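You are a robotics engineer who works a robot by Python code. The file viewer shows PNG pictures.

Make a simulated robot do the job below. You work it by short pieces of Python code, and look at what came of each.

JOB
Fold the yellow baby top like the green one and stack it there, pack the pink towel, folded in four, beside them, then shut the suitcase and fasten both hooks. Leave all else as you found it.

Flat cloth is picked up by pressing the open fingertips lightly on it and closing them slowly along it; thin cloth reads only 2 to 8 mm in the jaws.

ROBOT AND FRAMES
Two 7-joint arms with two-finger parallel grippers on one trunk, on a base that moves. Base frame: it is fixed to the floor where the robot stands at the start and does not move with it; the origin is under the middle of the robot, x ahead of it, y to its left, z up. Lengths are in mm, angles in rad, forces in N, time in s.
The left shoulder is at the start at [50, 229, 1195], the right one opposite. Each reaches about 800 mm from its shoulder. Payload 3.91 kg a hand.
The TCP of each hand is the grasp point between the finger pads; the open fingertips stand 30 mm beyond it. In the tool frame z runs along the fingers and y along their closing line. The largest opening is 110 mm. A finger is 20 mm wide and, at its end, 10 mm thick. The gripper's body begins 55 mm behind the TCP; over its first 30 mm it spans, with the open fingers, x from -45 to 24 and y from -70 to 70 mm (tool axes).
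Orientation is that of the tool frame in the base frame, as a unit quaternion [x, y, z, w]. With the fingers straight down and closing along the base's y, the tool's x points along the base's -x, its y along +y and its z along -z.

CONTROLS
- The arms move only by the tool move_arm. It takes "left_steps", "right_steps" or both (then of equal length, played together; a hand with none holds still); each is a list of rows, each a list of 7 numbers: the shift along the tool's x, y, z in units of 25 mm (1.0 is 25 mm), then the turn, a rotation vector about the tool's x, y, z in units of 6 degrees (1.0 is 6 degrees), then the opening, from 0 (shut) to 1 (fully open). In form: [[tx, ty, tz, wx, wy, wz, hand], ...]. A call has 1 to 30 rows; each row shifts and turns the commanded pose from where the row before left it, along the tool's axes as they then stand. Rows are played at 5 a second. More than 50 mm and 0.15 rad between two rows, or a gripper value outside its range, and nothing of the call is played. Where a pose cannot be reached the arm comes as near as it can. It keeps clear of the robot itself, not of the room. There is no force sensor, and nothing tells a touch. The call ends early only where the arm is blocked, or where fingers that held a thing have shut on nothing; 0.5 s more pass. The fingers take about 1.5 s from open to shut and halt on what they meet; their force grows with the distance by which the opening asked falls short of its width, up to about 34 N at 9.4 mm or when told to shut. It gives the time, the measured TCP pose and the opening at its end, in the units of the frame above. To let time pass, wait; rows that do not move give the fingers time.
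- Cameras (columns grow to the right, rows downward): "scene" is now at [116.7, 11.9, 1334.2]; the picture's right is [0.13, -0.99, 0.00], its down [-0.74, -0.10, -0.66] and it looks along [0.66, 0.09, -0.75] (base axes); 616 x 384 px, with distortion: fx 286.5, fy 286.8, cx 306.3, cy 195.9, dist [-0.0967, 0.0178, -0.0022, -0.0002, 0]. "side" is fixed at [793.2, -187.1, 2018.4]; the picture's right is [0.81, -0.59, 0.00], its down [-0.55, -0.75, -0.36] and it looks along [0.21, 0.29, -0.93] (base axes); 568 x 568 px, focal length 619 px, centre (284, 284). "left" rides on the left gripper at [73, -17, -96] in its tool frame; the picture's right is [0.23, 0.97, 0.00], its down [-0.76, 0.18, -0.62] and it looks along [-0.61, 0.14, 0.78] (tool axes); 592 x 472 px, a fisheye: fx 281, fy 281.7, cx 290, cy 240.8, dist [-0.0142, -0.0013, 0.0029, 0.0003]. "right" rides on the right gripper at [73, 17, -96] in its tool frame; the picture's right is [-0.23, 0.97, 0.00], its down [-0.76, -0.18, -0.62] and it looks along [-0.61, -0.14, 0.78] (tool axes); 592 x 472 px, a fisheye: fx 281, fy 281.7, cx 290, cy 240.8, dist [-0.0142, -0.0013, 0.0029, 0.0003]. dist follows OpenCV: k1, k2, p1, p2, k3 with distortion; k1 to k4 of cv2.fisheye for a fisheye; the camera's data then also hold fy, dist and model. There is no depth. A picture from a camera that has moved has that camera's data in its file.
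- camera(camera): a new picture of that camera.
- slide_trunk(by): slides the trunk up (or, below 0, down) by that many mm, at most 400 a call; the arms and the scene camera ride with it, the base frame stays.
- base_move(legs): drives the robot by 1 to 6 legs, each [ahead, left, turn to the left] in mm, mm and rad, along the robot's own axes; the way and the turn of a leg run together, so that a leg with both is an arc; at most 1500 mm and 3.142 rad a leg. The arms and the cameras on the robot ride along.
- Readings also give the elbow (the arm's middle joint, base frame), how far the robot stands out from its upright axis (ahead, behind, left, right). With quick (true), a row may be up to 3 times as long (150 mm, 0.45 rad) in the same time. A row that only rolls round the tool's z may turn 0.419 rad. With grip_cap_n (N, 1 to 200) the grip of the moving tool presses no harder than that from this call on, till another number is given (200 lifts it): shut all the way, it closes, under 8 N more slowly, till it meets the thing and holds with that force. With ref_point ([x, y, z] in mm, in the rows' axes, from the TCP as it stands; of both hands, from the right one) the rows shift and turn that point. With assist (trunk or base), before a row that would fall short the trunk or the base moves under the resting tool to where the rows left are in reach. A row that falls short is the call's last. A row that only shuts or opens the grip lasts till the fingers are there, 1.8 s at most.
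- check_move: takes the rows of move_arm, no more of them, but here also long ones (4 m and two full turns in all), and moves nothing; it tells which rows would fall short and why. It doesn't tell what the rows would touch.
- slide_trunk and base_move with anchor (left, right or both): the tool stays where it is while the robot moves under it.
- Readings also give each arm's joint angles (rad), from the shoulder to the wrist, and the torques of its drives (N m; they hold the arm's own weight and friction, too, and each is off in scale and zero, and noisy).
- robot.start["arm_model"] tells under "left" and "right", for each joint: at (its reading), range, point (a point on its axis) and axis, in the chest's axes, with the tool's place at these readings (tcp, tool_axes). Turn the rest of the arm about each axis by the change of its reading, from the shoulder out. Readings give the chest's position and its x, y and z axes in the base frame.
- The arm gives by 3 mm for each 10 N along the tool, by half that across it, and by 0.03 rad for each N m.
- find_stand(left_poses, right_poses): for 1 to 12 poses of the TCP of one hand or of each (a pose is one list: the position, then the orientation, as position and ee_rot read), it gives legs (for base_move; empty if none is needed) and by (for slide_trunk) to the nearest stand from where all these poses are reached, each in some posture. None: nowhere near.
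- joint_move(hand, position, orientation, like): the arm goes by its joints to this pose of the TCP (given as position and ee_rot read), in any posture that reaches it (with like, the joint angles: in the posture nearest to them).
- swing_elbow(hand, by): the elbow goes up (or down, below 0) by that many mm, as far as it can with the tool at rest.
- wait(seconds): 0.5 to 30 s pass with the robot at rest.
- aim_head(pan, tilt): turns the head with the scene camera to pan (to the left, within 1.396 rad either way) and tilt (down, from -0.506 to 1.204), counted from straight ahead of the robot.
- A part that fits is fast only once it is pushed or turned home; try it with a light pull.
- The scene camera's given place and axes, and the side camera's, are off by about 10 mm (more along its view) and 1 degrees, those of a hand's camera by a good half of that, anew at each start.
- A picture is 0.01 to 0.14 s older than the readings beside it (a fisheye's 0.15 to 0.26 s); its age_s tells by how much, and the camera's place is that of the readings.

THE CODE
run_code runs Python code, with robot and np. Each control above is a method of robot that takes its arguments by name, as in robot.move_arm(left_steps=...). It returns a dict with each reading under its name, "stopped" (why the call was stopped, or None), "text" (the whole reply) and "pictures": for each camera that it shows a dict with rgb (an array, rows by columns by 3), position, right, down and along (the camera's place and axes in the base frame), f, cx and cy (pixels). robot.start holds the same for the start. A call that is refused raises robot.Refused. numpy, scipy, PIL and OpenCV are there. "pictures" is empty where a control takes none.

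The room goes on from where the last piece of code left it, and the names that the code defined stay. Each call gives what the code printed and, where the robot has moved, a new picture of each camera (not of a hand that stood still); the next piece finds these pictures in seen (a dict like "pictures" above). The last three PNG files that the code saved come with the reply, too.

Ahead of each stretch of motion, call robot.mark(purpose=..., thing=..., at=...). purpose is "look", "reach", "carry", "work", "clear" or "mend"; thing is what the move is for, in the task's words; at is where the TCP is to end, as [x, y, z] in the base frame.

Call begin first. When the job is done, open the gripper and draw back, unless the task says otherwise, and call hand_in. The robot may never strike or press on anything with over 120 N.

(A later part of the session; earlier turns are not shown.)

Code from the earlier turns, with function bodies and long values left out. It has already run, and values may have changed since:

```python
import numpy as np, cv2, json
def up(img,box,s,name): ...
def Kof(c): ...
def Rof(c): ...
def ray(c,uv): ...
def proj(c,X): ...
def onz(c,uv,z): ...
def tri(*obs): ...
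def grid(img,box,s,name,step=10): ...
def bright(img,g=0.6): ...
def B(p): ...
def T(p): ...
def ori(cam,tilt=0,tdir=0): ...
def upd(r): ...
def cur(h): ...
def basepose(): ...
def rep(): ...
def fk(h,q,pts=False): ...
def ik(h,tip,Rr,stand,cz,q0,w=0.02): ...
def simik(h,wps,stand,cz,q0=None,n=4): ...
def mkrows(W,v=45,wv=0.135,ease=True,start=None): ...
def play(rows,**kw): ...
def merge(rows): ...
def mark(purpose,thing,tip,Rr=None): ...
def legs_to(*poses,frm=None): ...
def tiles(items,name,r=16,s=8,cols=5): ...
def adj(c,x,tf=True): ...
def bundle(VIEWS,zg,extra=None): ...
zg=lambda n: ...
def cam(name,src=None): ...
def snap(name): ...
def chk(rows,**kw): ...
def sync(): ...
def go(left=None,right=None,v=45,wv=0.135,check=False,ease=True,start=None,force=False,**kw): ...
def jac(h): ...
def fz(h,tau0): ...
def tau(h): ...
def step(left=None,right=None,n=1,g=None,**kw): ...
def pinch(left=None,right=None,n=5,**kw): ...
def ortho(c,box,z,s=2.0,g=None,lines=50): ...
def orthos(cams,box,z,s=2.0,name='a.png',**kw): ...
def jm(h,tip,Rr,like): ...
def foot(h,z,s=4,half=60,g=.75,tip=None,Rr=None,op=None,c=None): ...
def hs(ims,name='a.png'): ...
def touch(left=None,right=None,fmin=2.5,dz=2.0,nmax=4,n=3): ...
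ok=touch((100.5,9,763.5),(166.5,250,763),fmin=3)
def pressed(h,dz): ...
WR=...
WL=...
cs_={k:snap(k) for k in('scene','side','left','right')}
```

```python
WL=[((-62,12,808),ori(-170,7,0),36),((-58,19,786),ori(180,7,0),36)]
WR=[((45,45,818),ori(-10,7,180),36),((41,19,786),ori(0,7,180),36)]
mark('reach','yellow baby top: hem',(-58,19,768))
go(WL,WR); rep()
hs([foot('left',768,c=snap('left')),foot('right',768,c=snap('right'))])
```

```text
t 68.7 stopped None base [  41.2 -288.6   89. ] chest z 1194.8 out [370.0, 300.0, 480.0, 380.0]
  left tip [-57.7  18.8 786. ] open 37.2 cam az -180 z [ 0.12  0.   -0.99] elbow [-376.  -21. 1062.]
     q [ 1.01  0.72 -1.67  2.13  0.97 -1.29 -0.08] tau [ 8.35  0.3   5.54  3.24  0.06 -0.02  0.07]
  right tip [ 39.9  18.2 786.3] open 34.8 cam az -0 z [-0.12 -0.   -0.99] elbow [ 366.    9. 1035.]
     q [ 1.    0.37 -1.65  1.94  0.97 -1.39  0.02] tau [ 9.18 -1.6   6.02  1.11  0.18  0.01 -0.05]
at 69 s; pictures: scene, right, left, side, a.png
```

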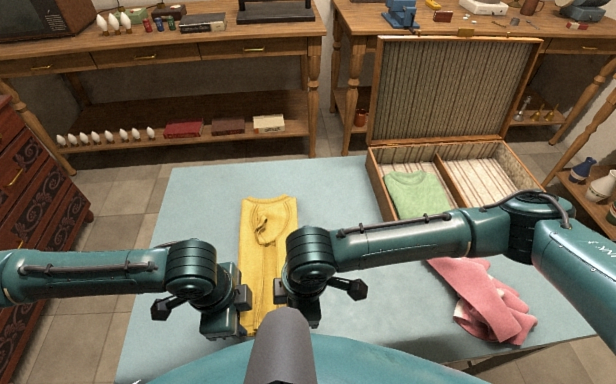

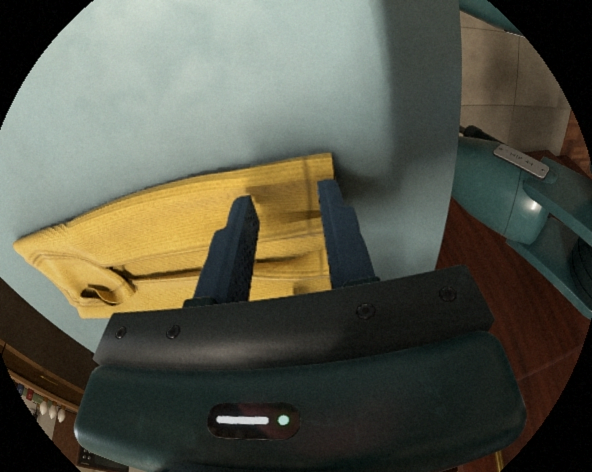

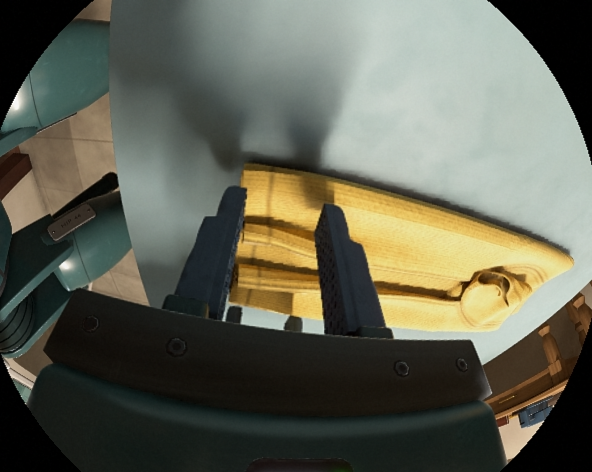

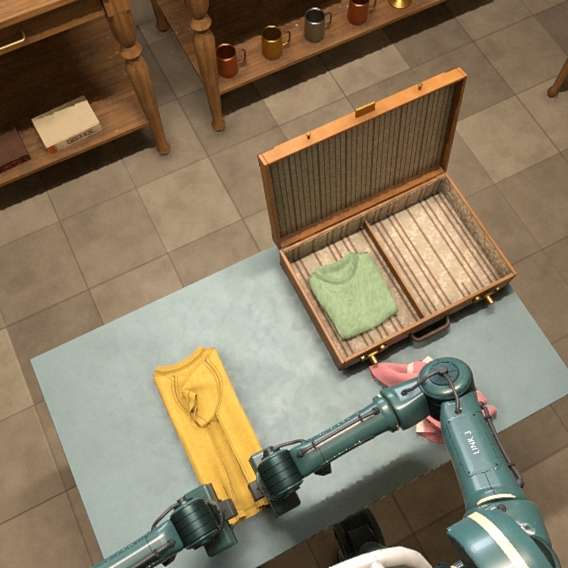

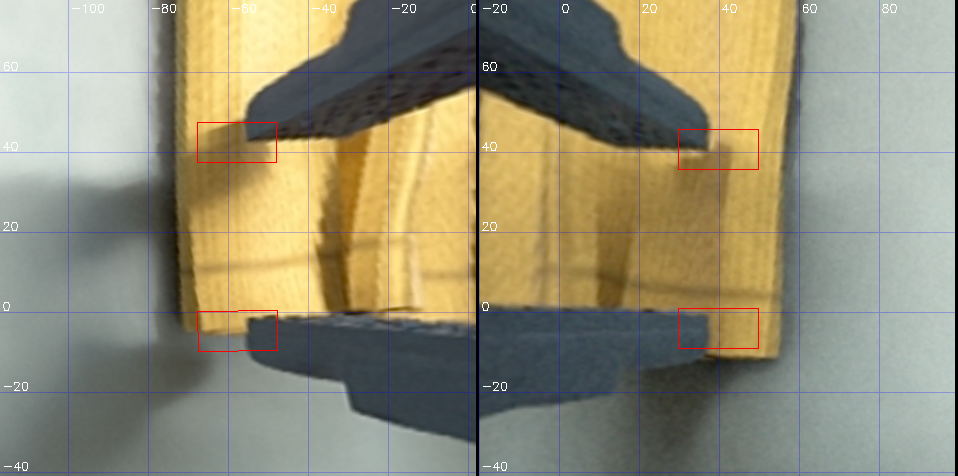

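```python
ok=touch((-56,21,765.5),(38,14,764),fmin=3)
if ok:
    mark('work','yellow baby top: pinch the hem',(-56,35,766))
    pinch((0,15,0),(0,15,0)); rep()
```

```text
0 {'left': ([-56.1, 21.9, 767.3], np.float64(5.1)), 'right': ([37.9, 14.7, 766.3], np.float64(4.4))}
t 71.3 stopped None base [  41.2 -288.6   89. ] chest z 1194.8 out [370.0, 300.0, 470.0, 380.0]
  left tip [-56.   35.6 767.5] open 8.6 cam az -180 z [ 0.12 -0.   -0.99] elbow [-370.  -19. 1057.]
     q [ 0.99  0.7  -1.67  2.03  0.98 -1.25 -0.14] tau [ 8.23 -0.2   4.6   1.07 -0.12 -0.14  0.  ]
  right tip [ 37.2  28.3 766.6] open 8.6 cam az -0 z [-0.13  0.   -0.99] elbow [ 362.    6. 1028.]
     q [ 0.98  0.36 -1.66  1.87  0.95 -1.33 -0.02] tau [ 8.54 -0.36  4.93  0.19 -0.2  -0.07  0.  ]
at 72 s; pictures: scene, right, left, side
```

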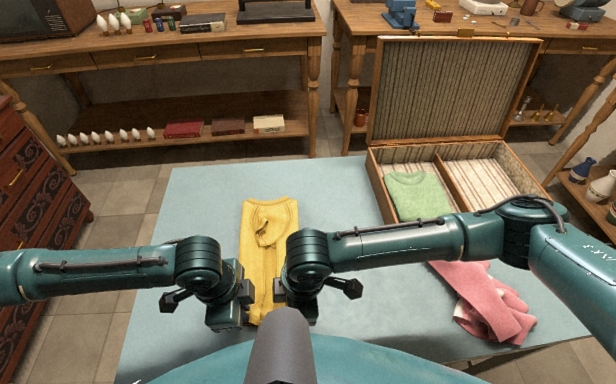

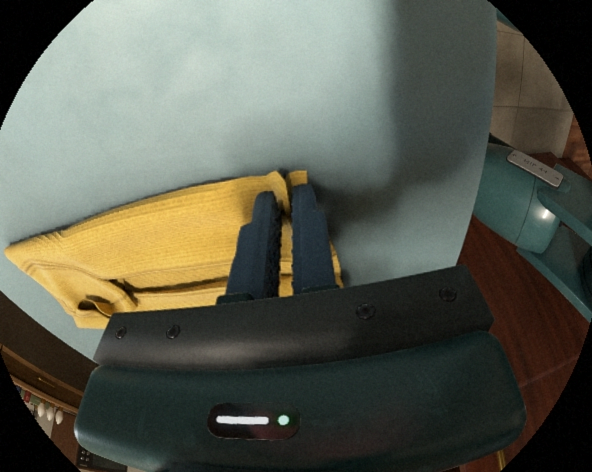

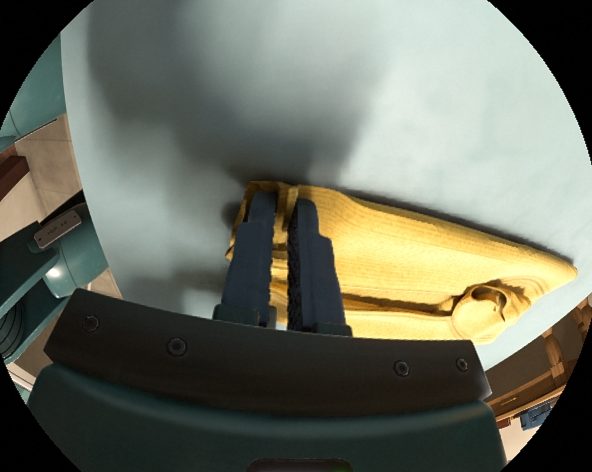

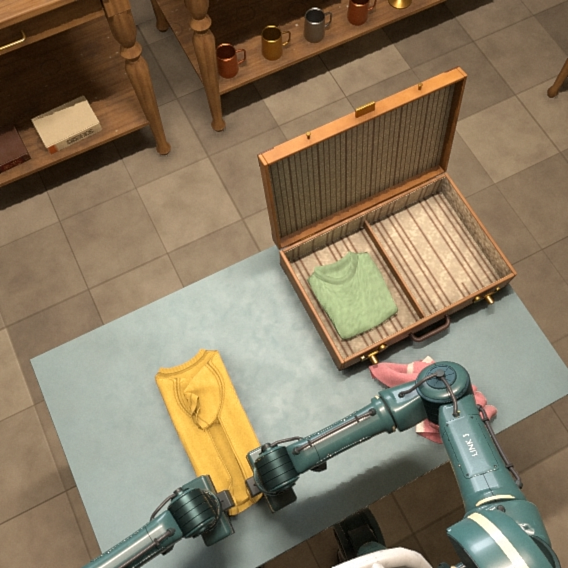

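```python
def ori2(cam,tu=0,tv=0):
    """fingers lean by tu degrees toward +u and tv degrees toward +v"""
    return ori(cam,np.hypot(tu,tv),np.degrees(np.arctan2(tv,tu)))
arc=[(52,815,0),(98,862,0),(160,876,2),(222,858,5),(262,822,7),(279,790,8)]
WL=[((-56,v,z),ori2(180,7,t),0) for v,z,t in arc]
WR=[((38,v-7,z-1),ori2(0,-7,t),0) for v,z,t in arc]
mark('work','yellow baby top: fold the hem up to the shoulders',(-56,279,790))
go(WL,WR,v=28,start={'left':pressed('left',2),'right':pressed('right',2)}); rep()
cs_={k:snap(k) for k in('scene','side','left','right')}
orthos(list(cs_.values()),(-110,120,110,380),772,1.9)
```

```text
t 75.2 stopped None base [  41.2 -288.6   89. ] chest z 1195.8 out [600.0, 300.0, 400.0, 300.0]
  left tip [-57.  279.2 790.2] open 8.4 cam az 180 z [ 0.12  0.14 -0.98] elbow [-288.   40. 1081.]
     q [ 1.16  0.4  -1.52  1.2   1.23 -1.16 -0.71] tau [14.48 -0.23  6.1   1.27 -0.18 -0.11  0.09]
  right tip [ 39.9 272.9 788. ] open 8.0 cam az 0 z [-0.11  0.13 -0.98] elbow [ 281.   46. 1070.]
     q [ 1.15  0.09 -1.49  0.98  1.16 -1.2  -0.67] tau [13.76 -0.86  5.42 -0.05 -0.16  0.11  0.01]
at 77 s; pictures: scene, right, left, side, a.png
```

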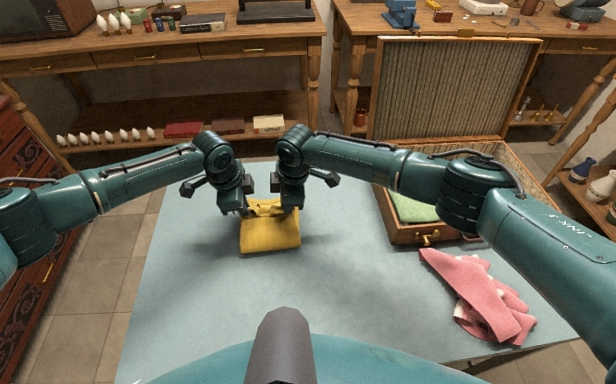

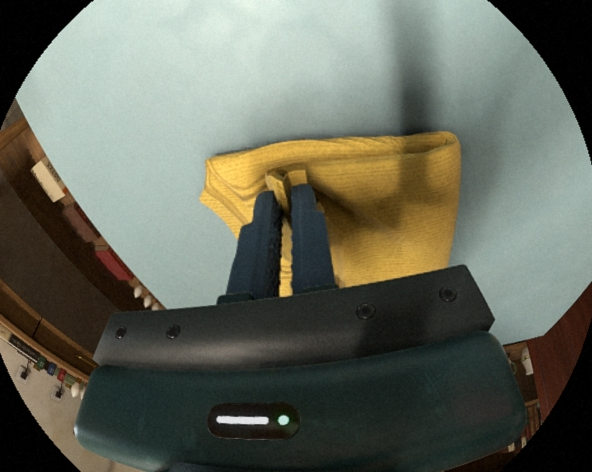

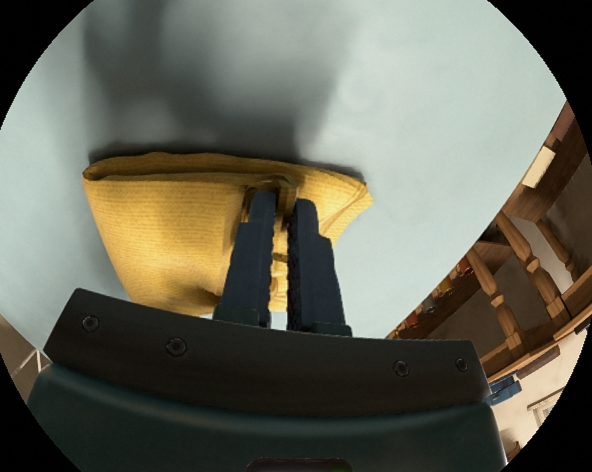

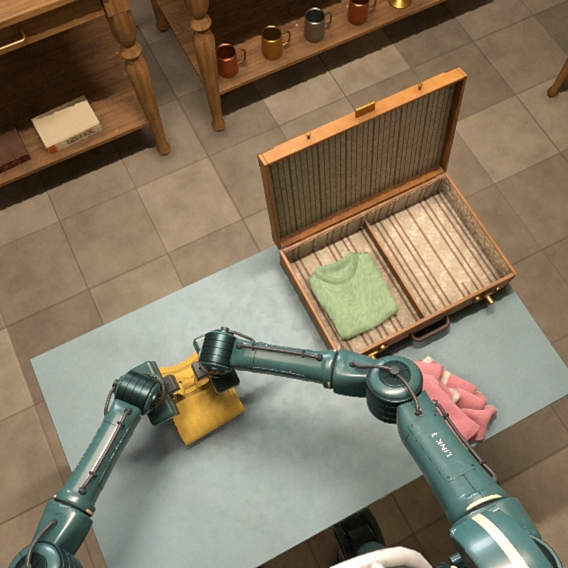

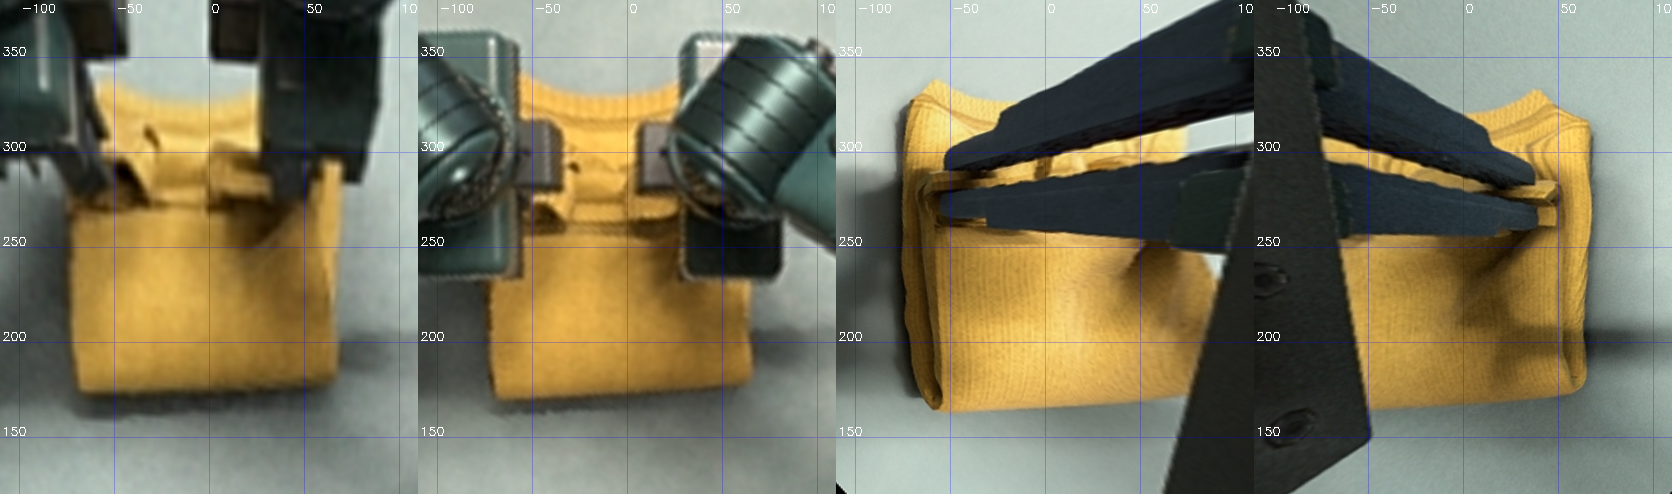

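```python
seq=[(0,786,8,0),(11,786,9,30),(36,789,13,36),(42,820,15,40)]
WL=[((-57,273+d,z),ori2(180,7,t),g) for d,z,t,g in seq]+[((-130,230,880),ori2(180,5,12),45)]
WR=[((40,260+d,z-2),ori2(0,-7,t),g) for d,z,t,g in seq]+[((45,220,865),ori2(0,-3,8),50)]
mark('clear','yellow baby top',(45,220,865))
go(WL,WR,v=26); rep()
cs_={k:snap(k) for k in('scene','side','left','right')}
orthos(list(cs_.values()),(-110,120,110,380),774,1.9)
```

```text
t 80.6 stopped None base [  41.2 -288.6   89. ] chest z 1195.5 out [550.0, 300.0, 490.0, 340.0]
  left tip [-130.2  230.3  881. ] open 45.2 cam az 179 z [ 0.08  0.21 -0.97] elbow [-385.    1. 1128.]
     q [ 1.28  0.76 -1.49  1.72  1.21 -1.29 -0.57] tau [12.58 -0.97  7.15  0.66  0.09 -0.07  0.  ]
  right tip [ 44.9 219.6 864.5] open 49.8 cam az 0 z [-0.05  0.15 -0.99] elbow [ 325.   52. 1100.]
     q [ 1.25  0.23 -1.49  1.42  1.14 -1.42 -0.39] tau [13.93 -1.5   7.18 -0.39  0.08  0.06 -0.06]
at 81 s; pictures: scene, right, left, side, a.png
```

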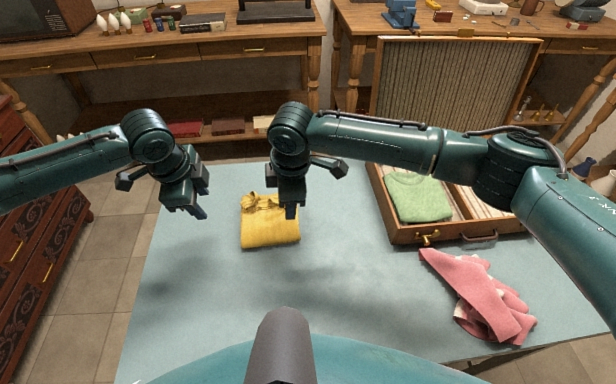

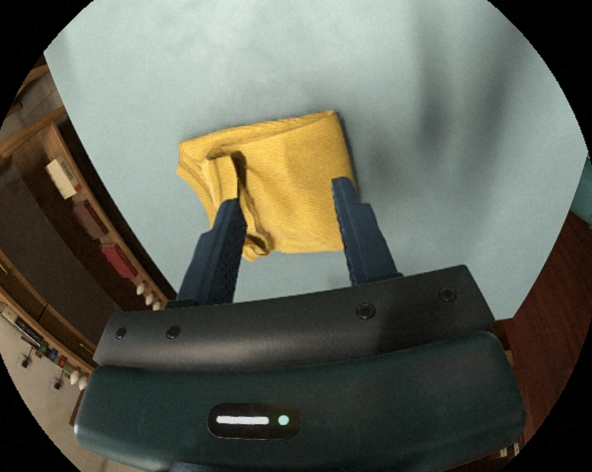

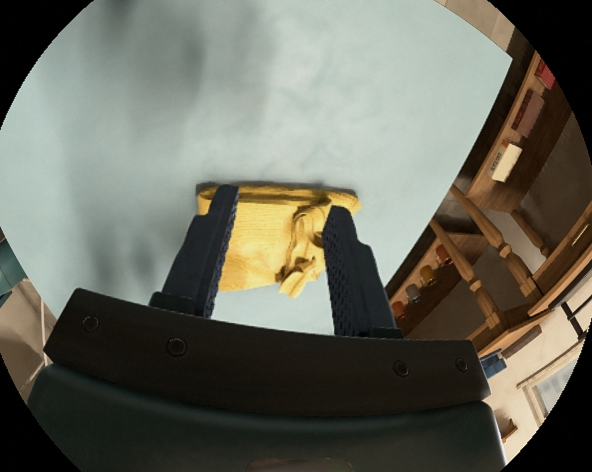

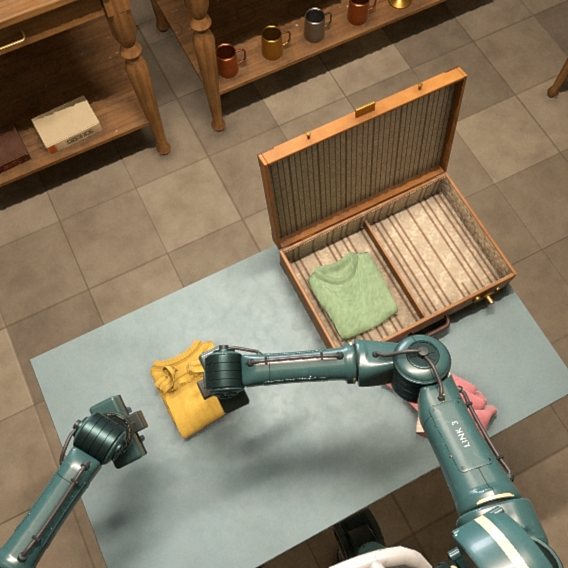

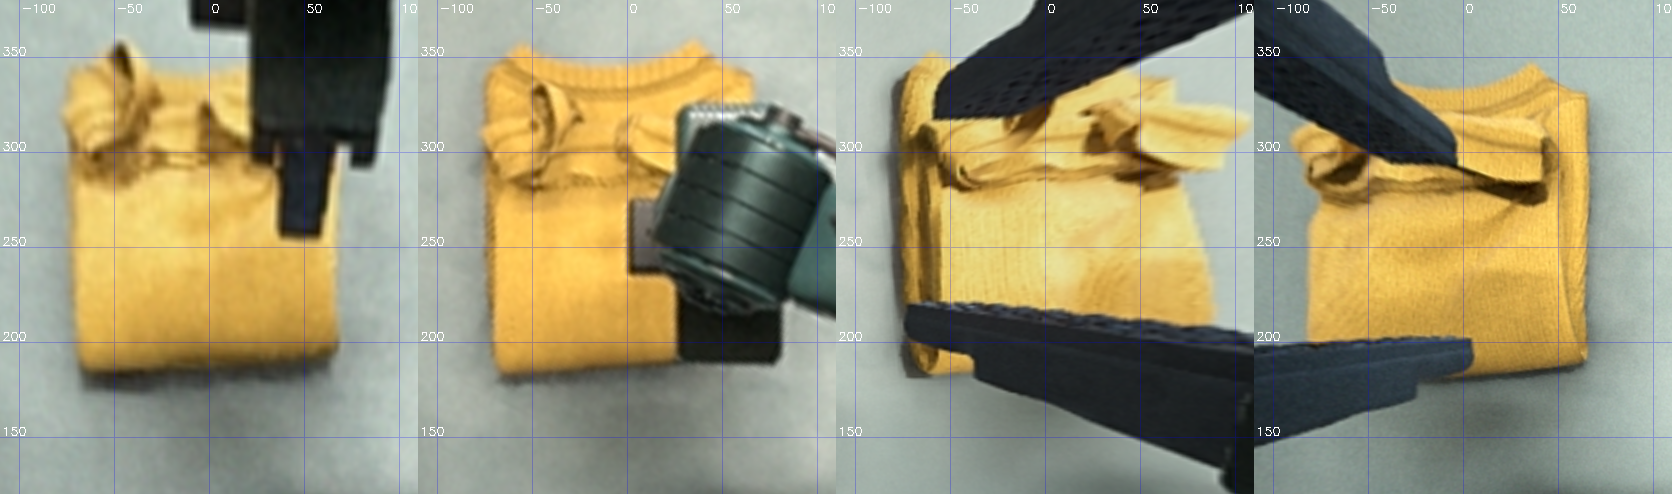

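```python
up(seen['right']['rgb'],(160,95,380,280),5,'a.png')
up(bright(seen['left']['rgb'],1.5),(180,170,380,310),5,'b.png')
up(seen['scene']['rgb'],(225,180,315,260),10,'c.png')
```

```text
at 81 s; pictures: a.png, b.png, c.png
```

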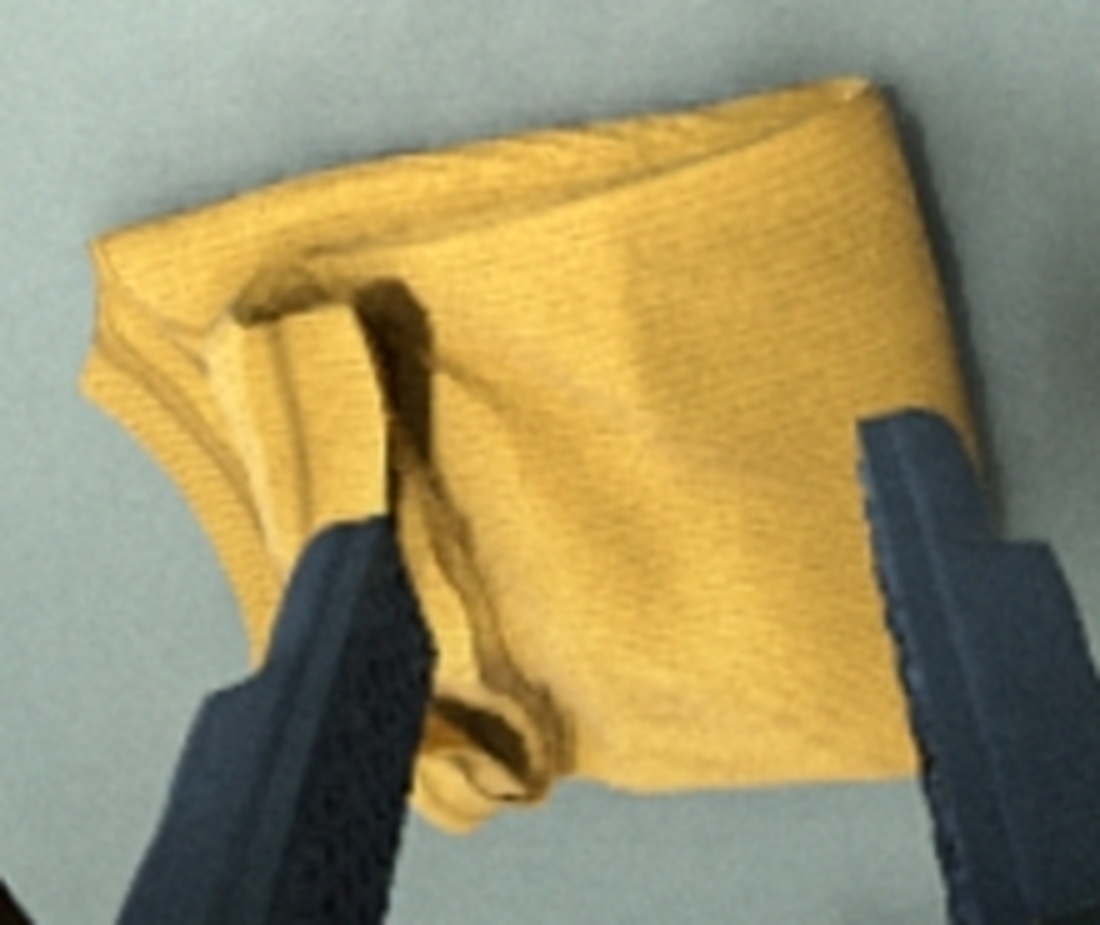

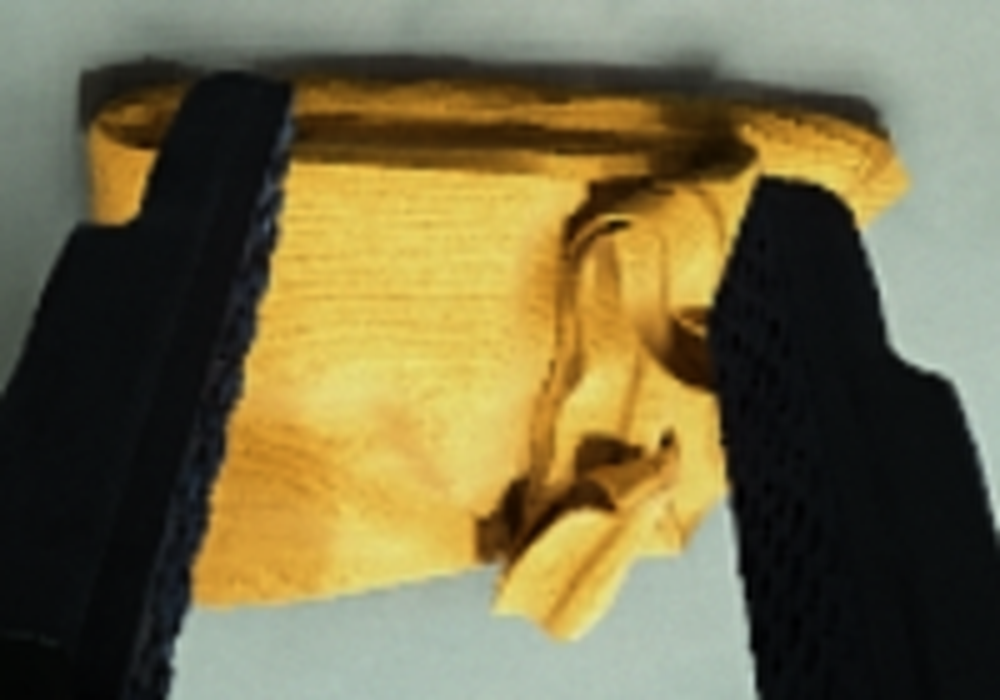

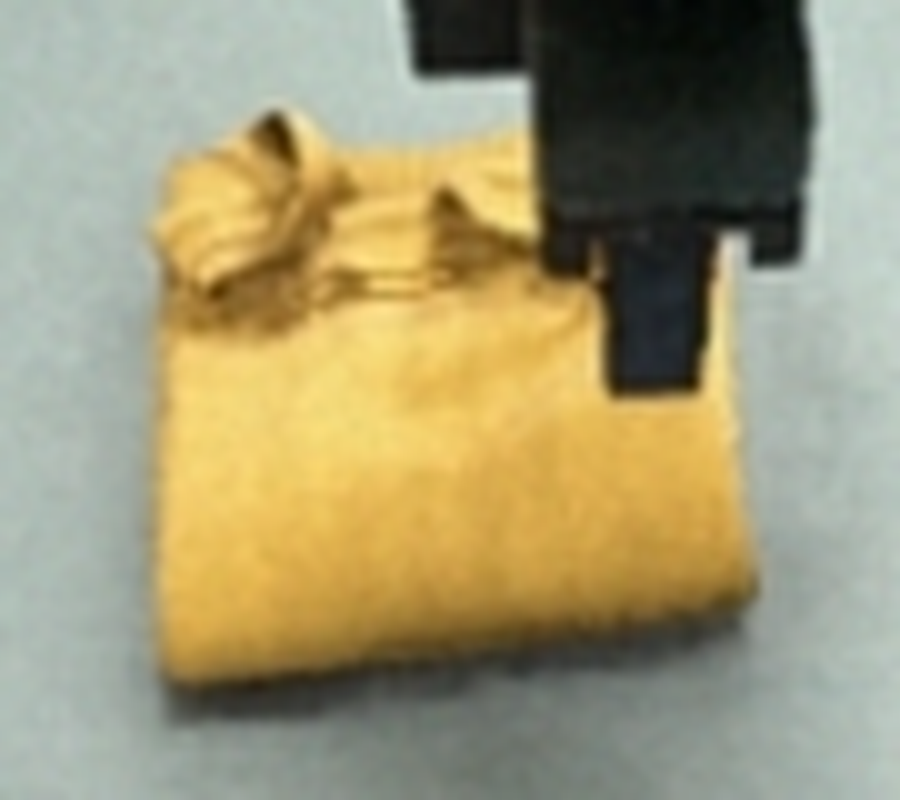

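```python
mark('reach','yellow baby top: folded edge',(-4,199,766))
go(None,[((2,200,820),ori2(3,0,6),36),((-4,198,795),ori2(4,0,6),33)]); rep()
c1=snap('right'); hs([foot('right',770,c=c1,half=70),foot('right',770,c=snap('left'),half=70),foot('right',770,c=snap('scene'),half=70)])
```

```text
t 81.7 stopped None base [  41.2 -288.6   89. ] chest z 1195.6 out [550.0, 300.0, 490.0, 300.0]
  left tip [-129.9  230.5  881. ] open 45.2 cam az 179 z [ 0.08  0.21 -0.97] elbow [-385.    2. 1128.]
     q [ 1.28  0.76 -1.49  1.72  1.21 -1.29 -0.57] tau [12.16 -0.19  7.2   0.81  0.01  0.04  0.03]
  right tip [ -3.6 197.3 794.6] open 34.8 cam az 4 z [ 0.   0.1 -1. ] elbow [ 261.   47. 1073.]
     q [ 1.17  0.03 -1.59  1.19  1.11 -1.36 -0.44] tau [12.73 -1.9   6.44  0.67 -0.07  0.15  0.04]
at 82 s; pictures: scene, right, side, a.png
```

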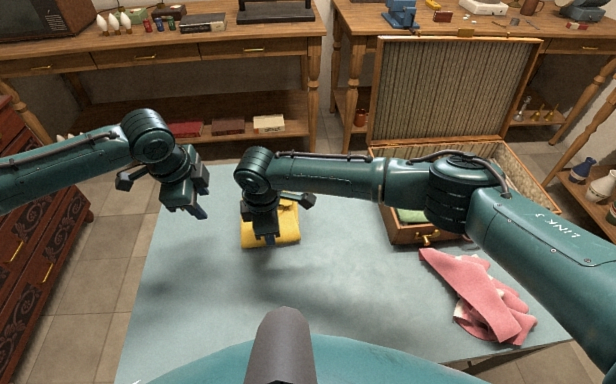

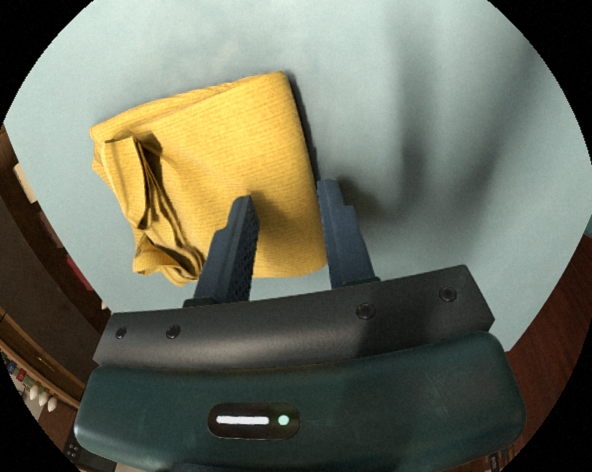

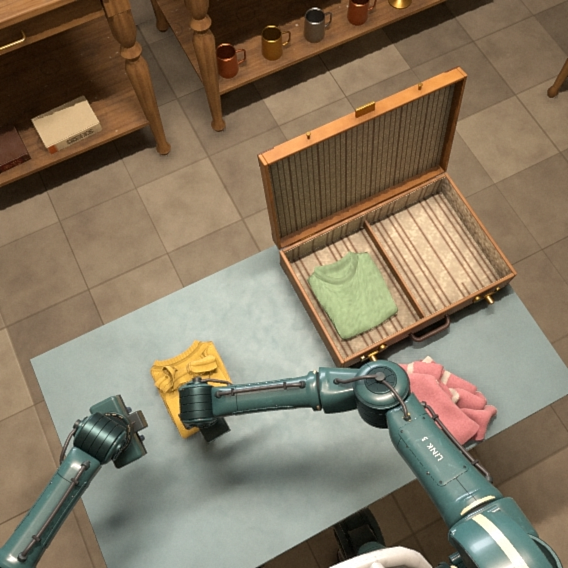

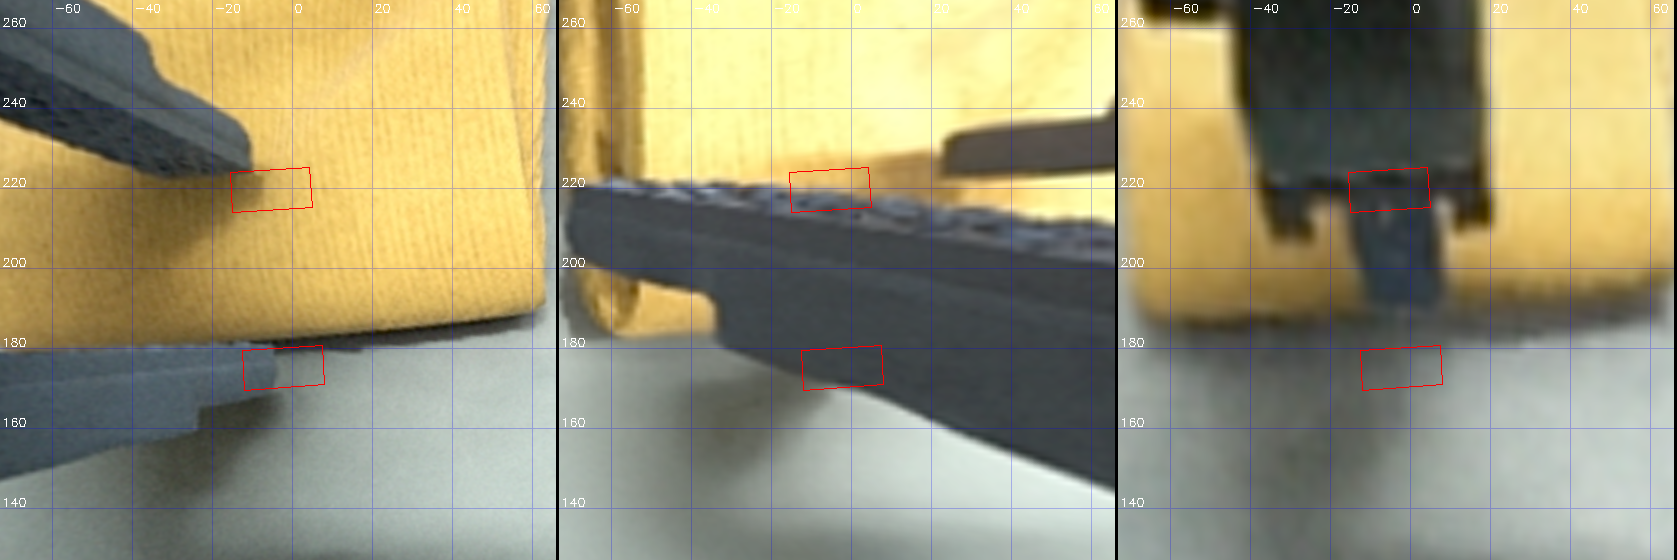

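```python
ok=touch(None,(-4,199.5,765),fmin=4)
if ok:
    pinch(None,(-1,12,-1)); rep()
```

```text
0 {'right': ([-4.9, 200.5, 767.9], np.float64(6.3))}
t 84.9 stopped None base [  41.2 -288.6   89. ] chest z 1195.5 out [550.0, 300.0, 490.0, 300.0]
  left tip [-129.9  230.   881.3] open 45.2 cam az 179 z [ 0.08  0.21 -0.97] elbow [-385.    2. 1128.]
     q [ 1.28  0.76 -1.49  1.72  1.21 -1.29 -0.57] tau [12.58 -0.38  7.18  0.97  0.02 -0.02  0.06]
  right tip [ -6.2 211.7 768.5] open 8.0 cam az 4 z [-0.    0.1  -0.99] elbow [ 244.   41. 1062.]
     q [ 1.13 -0.03 -1.59  1.04  1.1  -1.3  -0.52] tau [10.63 -1.27  4.43 -1.24 -0.06  0.14 -0.05]
at 85 s; pictures: scene, right, side
```

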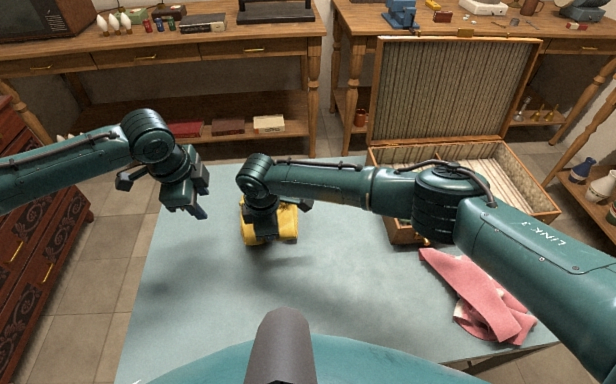

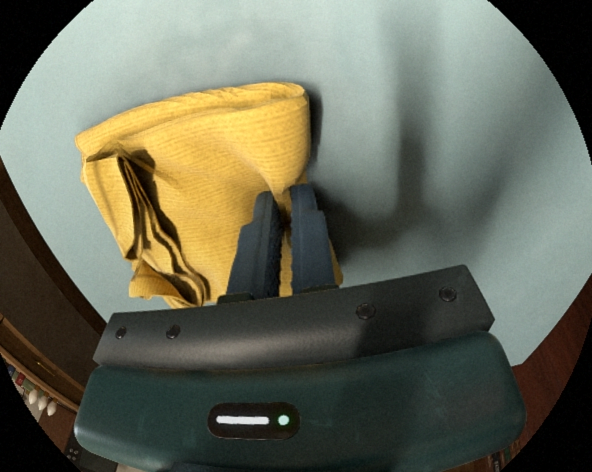

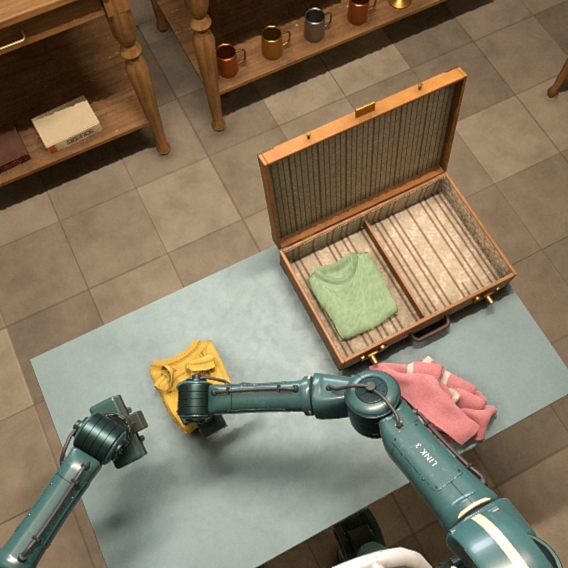

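```python
mark('carry','yellow baby top',(378,238,800))
go(None,[((-4,225,820),ori2(4,0,4),0),((2,250,900),ori2(2,0,2),0),((30,250,965),ori2(-15,0,2),0),((130,235,985),ori2(-90,0,3),0)],v=30,wv=.12,start={'right':pressed('right',4)}); rep()
c1=snap('scene'); c2=snap('left')
up(c1['rgb'],(270,110,400,250),6,'a.png'); up(c2['rgb'],(120,150,450,400),3,'b.png')
```

```text
t 89.8 stopped None base [  41.2 -288.6   89. ] chest z 1195.9 out [560.0, 300.0, 490.0, 390.0]
  left tip [-129.9  230.4  880.9] open 45.2 cam az 179 z [ 0.08  0.21 -0.97] elbow [-385.    2. 1128.]
     q [ 1.27  0.76 -1.49  1.72  1.21 -1.29 -0.57] tau [12.63 -0.58  7.17  0.97 -0.01 -0.02  0.04]
  right tip [130.3 236.1 985.9] open 4.0 cam az -90 z [ 0.    0.05 -1.  ] elbow [ 367.   52. 1144.]
     q [ 1.37  0.37 -1.25  1.45  1.3  -1.77  0.99] tau [13.53  0.18  6.99 -0.37  0.    0.09  0.  ]
at 91 s; pictures: scene, right, side, a.png, b.png
```

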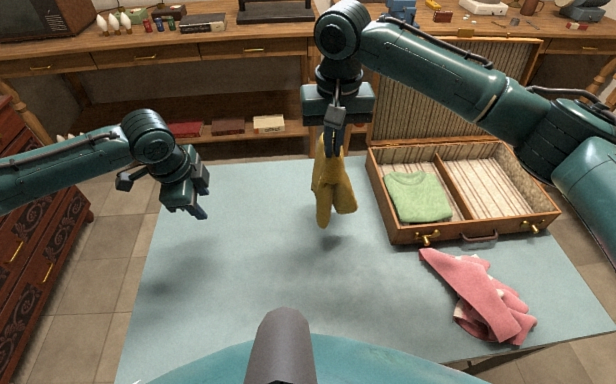

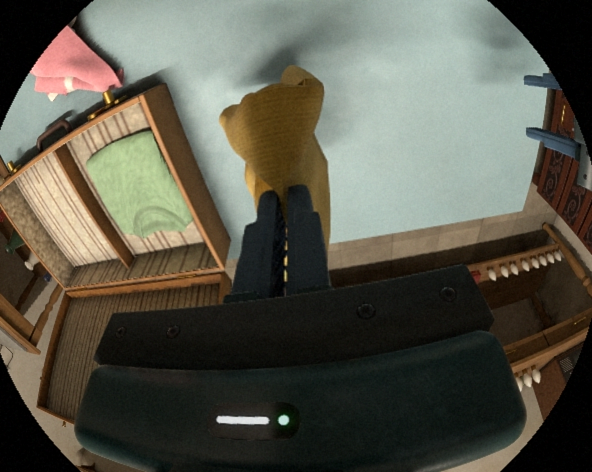

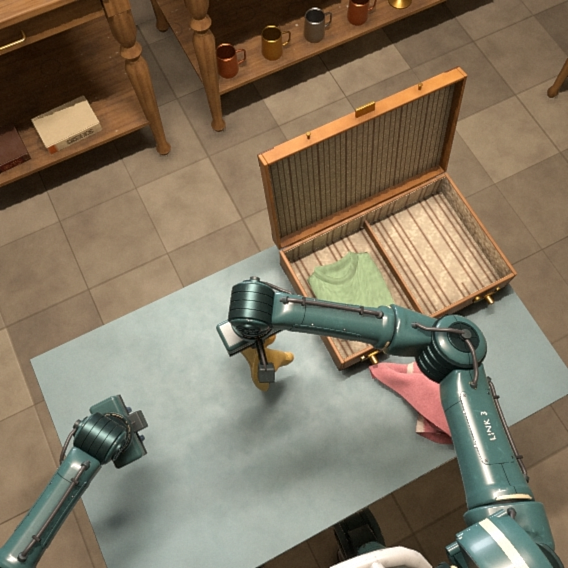

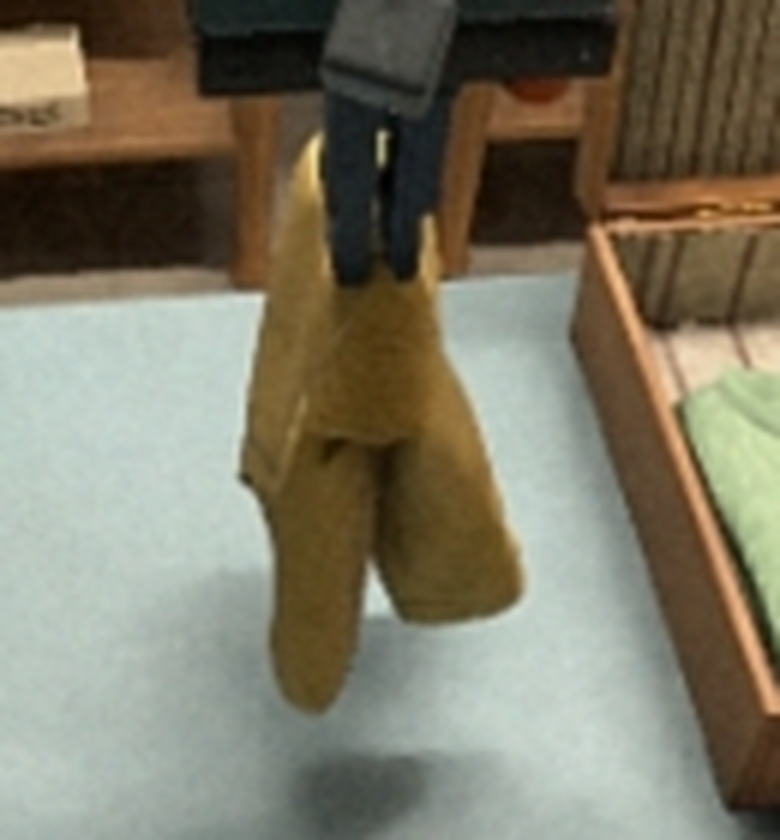

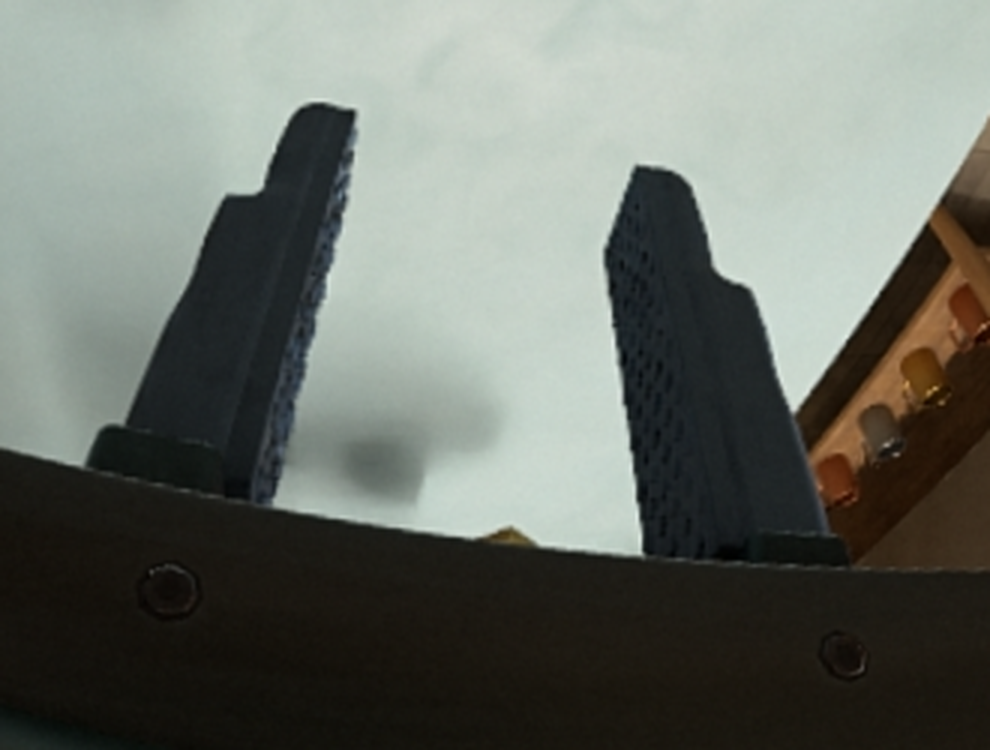

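```python
up(bright(seen['right']['rgb'],.7),(190,50,370,270),5,'a.png'); up(bright(seen['side']['rgb'],.8),(225,320,315,400),10,'b.png')
c_,cr,cs=cam('scene'),cam('right'),cam('side')
print('chest low',tri((c_,(322,228)),(cr,(297,67)),(cs,(266,391))))
print('hem out',tri((c_,(357,208)),(cr,(221,117)),(cs,(293,358))))
for q_ in [((378,400,950),ori2(180,0,35)),((378,330,900),ori2(180,0,40)),((378,236,803),ori2(180,0,35))]:
    simik('right',[q_],basepose(),1195,q0=[1.37,.37,-1.25,1.45,1.3,-1.77,2.3])
```

```text
chest low (array([113.2 , 182.11, 833.12]), [array([-0.3, -0.3]), array([-4.2,  0.4]), array([-1.5,  0.9])])
hem out (array([190.89, 211.09, 852.87]), [array([-0.9,  0.2]), array([-1.7,  1.5]), array([0.2, 0.4])])
r [378 400 950] err 0 0 q [ 1.24  0.73 -1.2   1.17  1.05 -1.05  2.  ] elb [ 468.  -13. 1123.] wr [ 378.  274. 1130.] ext 531
r [378 330 900] err 0 0 q [ 1.03  0.96 -1.21  1.56  0.83 -0.91  2.29] elb [ 516.  -76. 1102.] wr [ 378.  189. 1069.] ext 462
r [378 236 803] err 0 0 q [ 0.82  1.08 -1.3   1.74  0.65 -0.81  2.51] elb [ 537. -123. 1087.] wr [378. 110. 983.] ext 425
at 91 s; pictures: a.png, b.png
```

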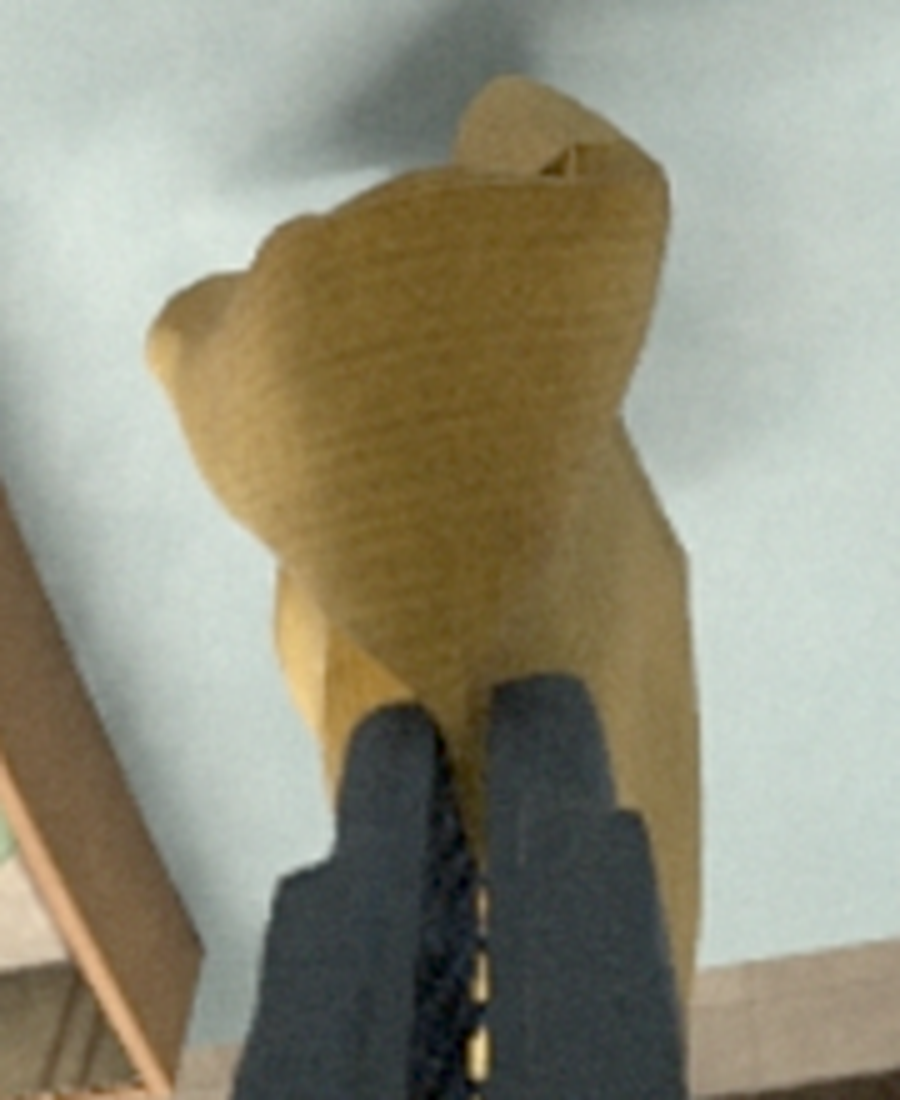

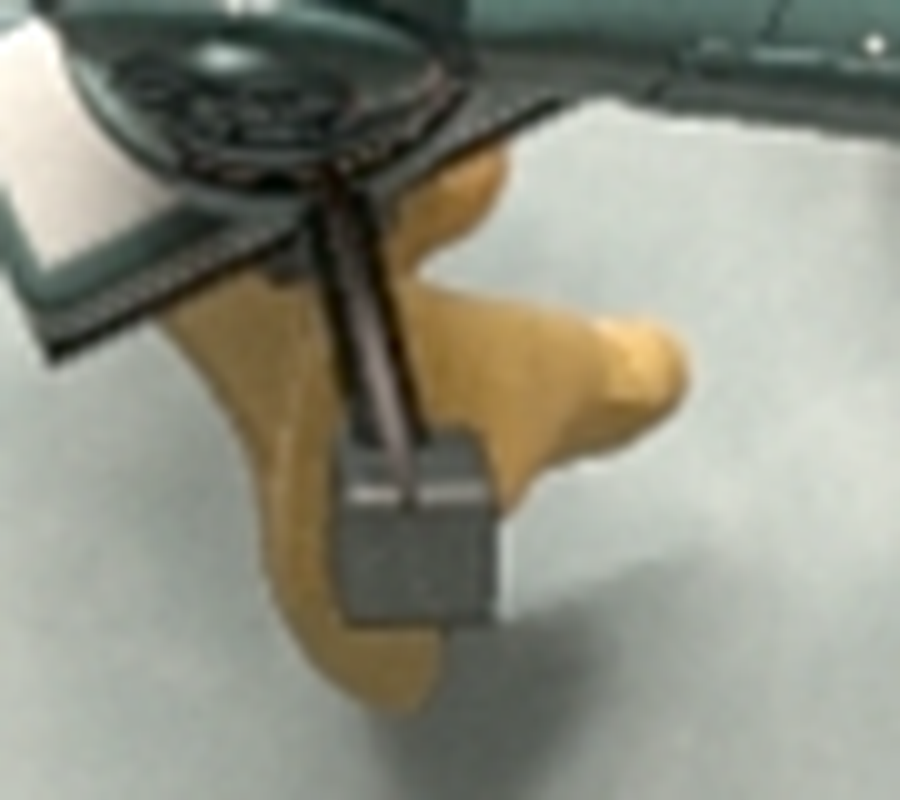

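```python
go(None,[((250,280,1000),ori2(-135,0,18),0),((378,385,1000),ori2(180,0,38),0)],v=30,wv=.11); rep()
c1=snap('scene'); c2=snap('right'); c3=snap('side')
up(bright(c1['rgb'],.8),(360,60,500,230),5,'a.png'); up(bright(c3['rgb'],.8),(280,200,420,340),6,'b.png')
```

```text
t 95.6 stopped None base [  41.2 -288.6   89. ] chest z 1195.5 out [680.0, 300.0, 490.0, 510.0]
  left tip [-129.9  230.5  880.9] open 45.2 cam az 179 z [ 0.08  0.21 -0.97] elbow [-385.    2. 1128.]
     q [ 1.28  0.76 -1.49  1.72  1.21 -1.29 -0.57] tau [12.43 -0.57  7.29  0.89  0.    0.01  0.02]
  right tip [377.8 384.2 999.8] open 3.8 cam az 180 z [ 0.    0.62 -0.78] elbow [ 481.  -27. 1113.]
     q [ 1.15  0.79 -0.96  1.36  0.94 -1.18  2.02] tau [13.7   2.59  7.21  0.29 -0.18  0.73  0.  ]
at 97 s; pictures: scene, right, side, a.png, b.png
```

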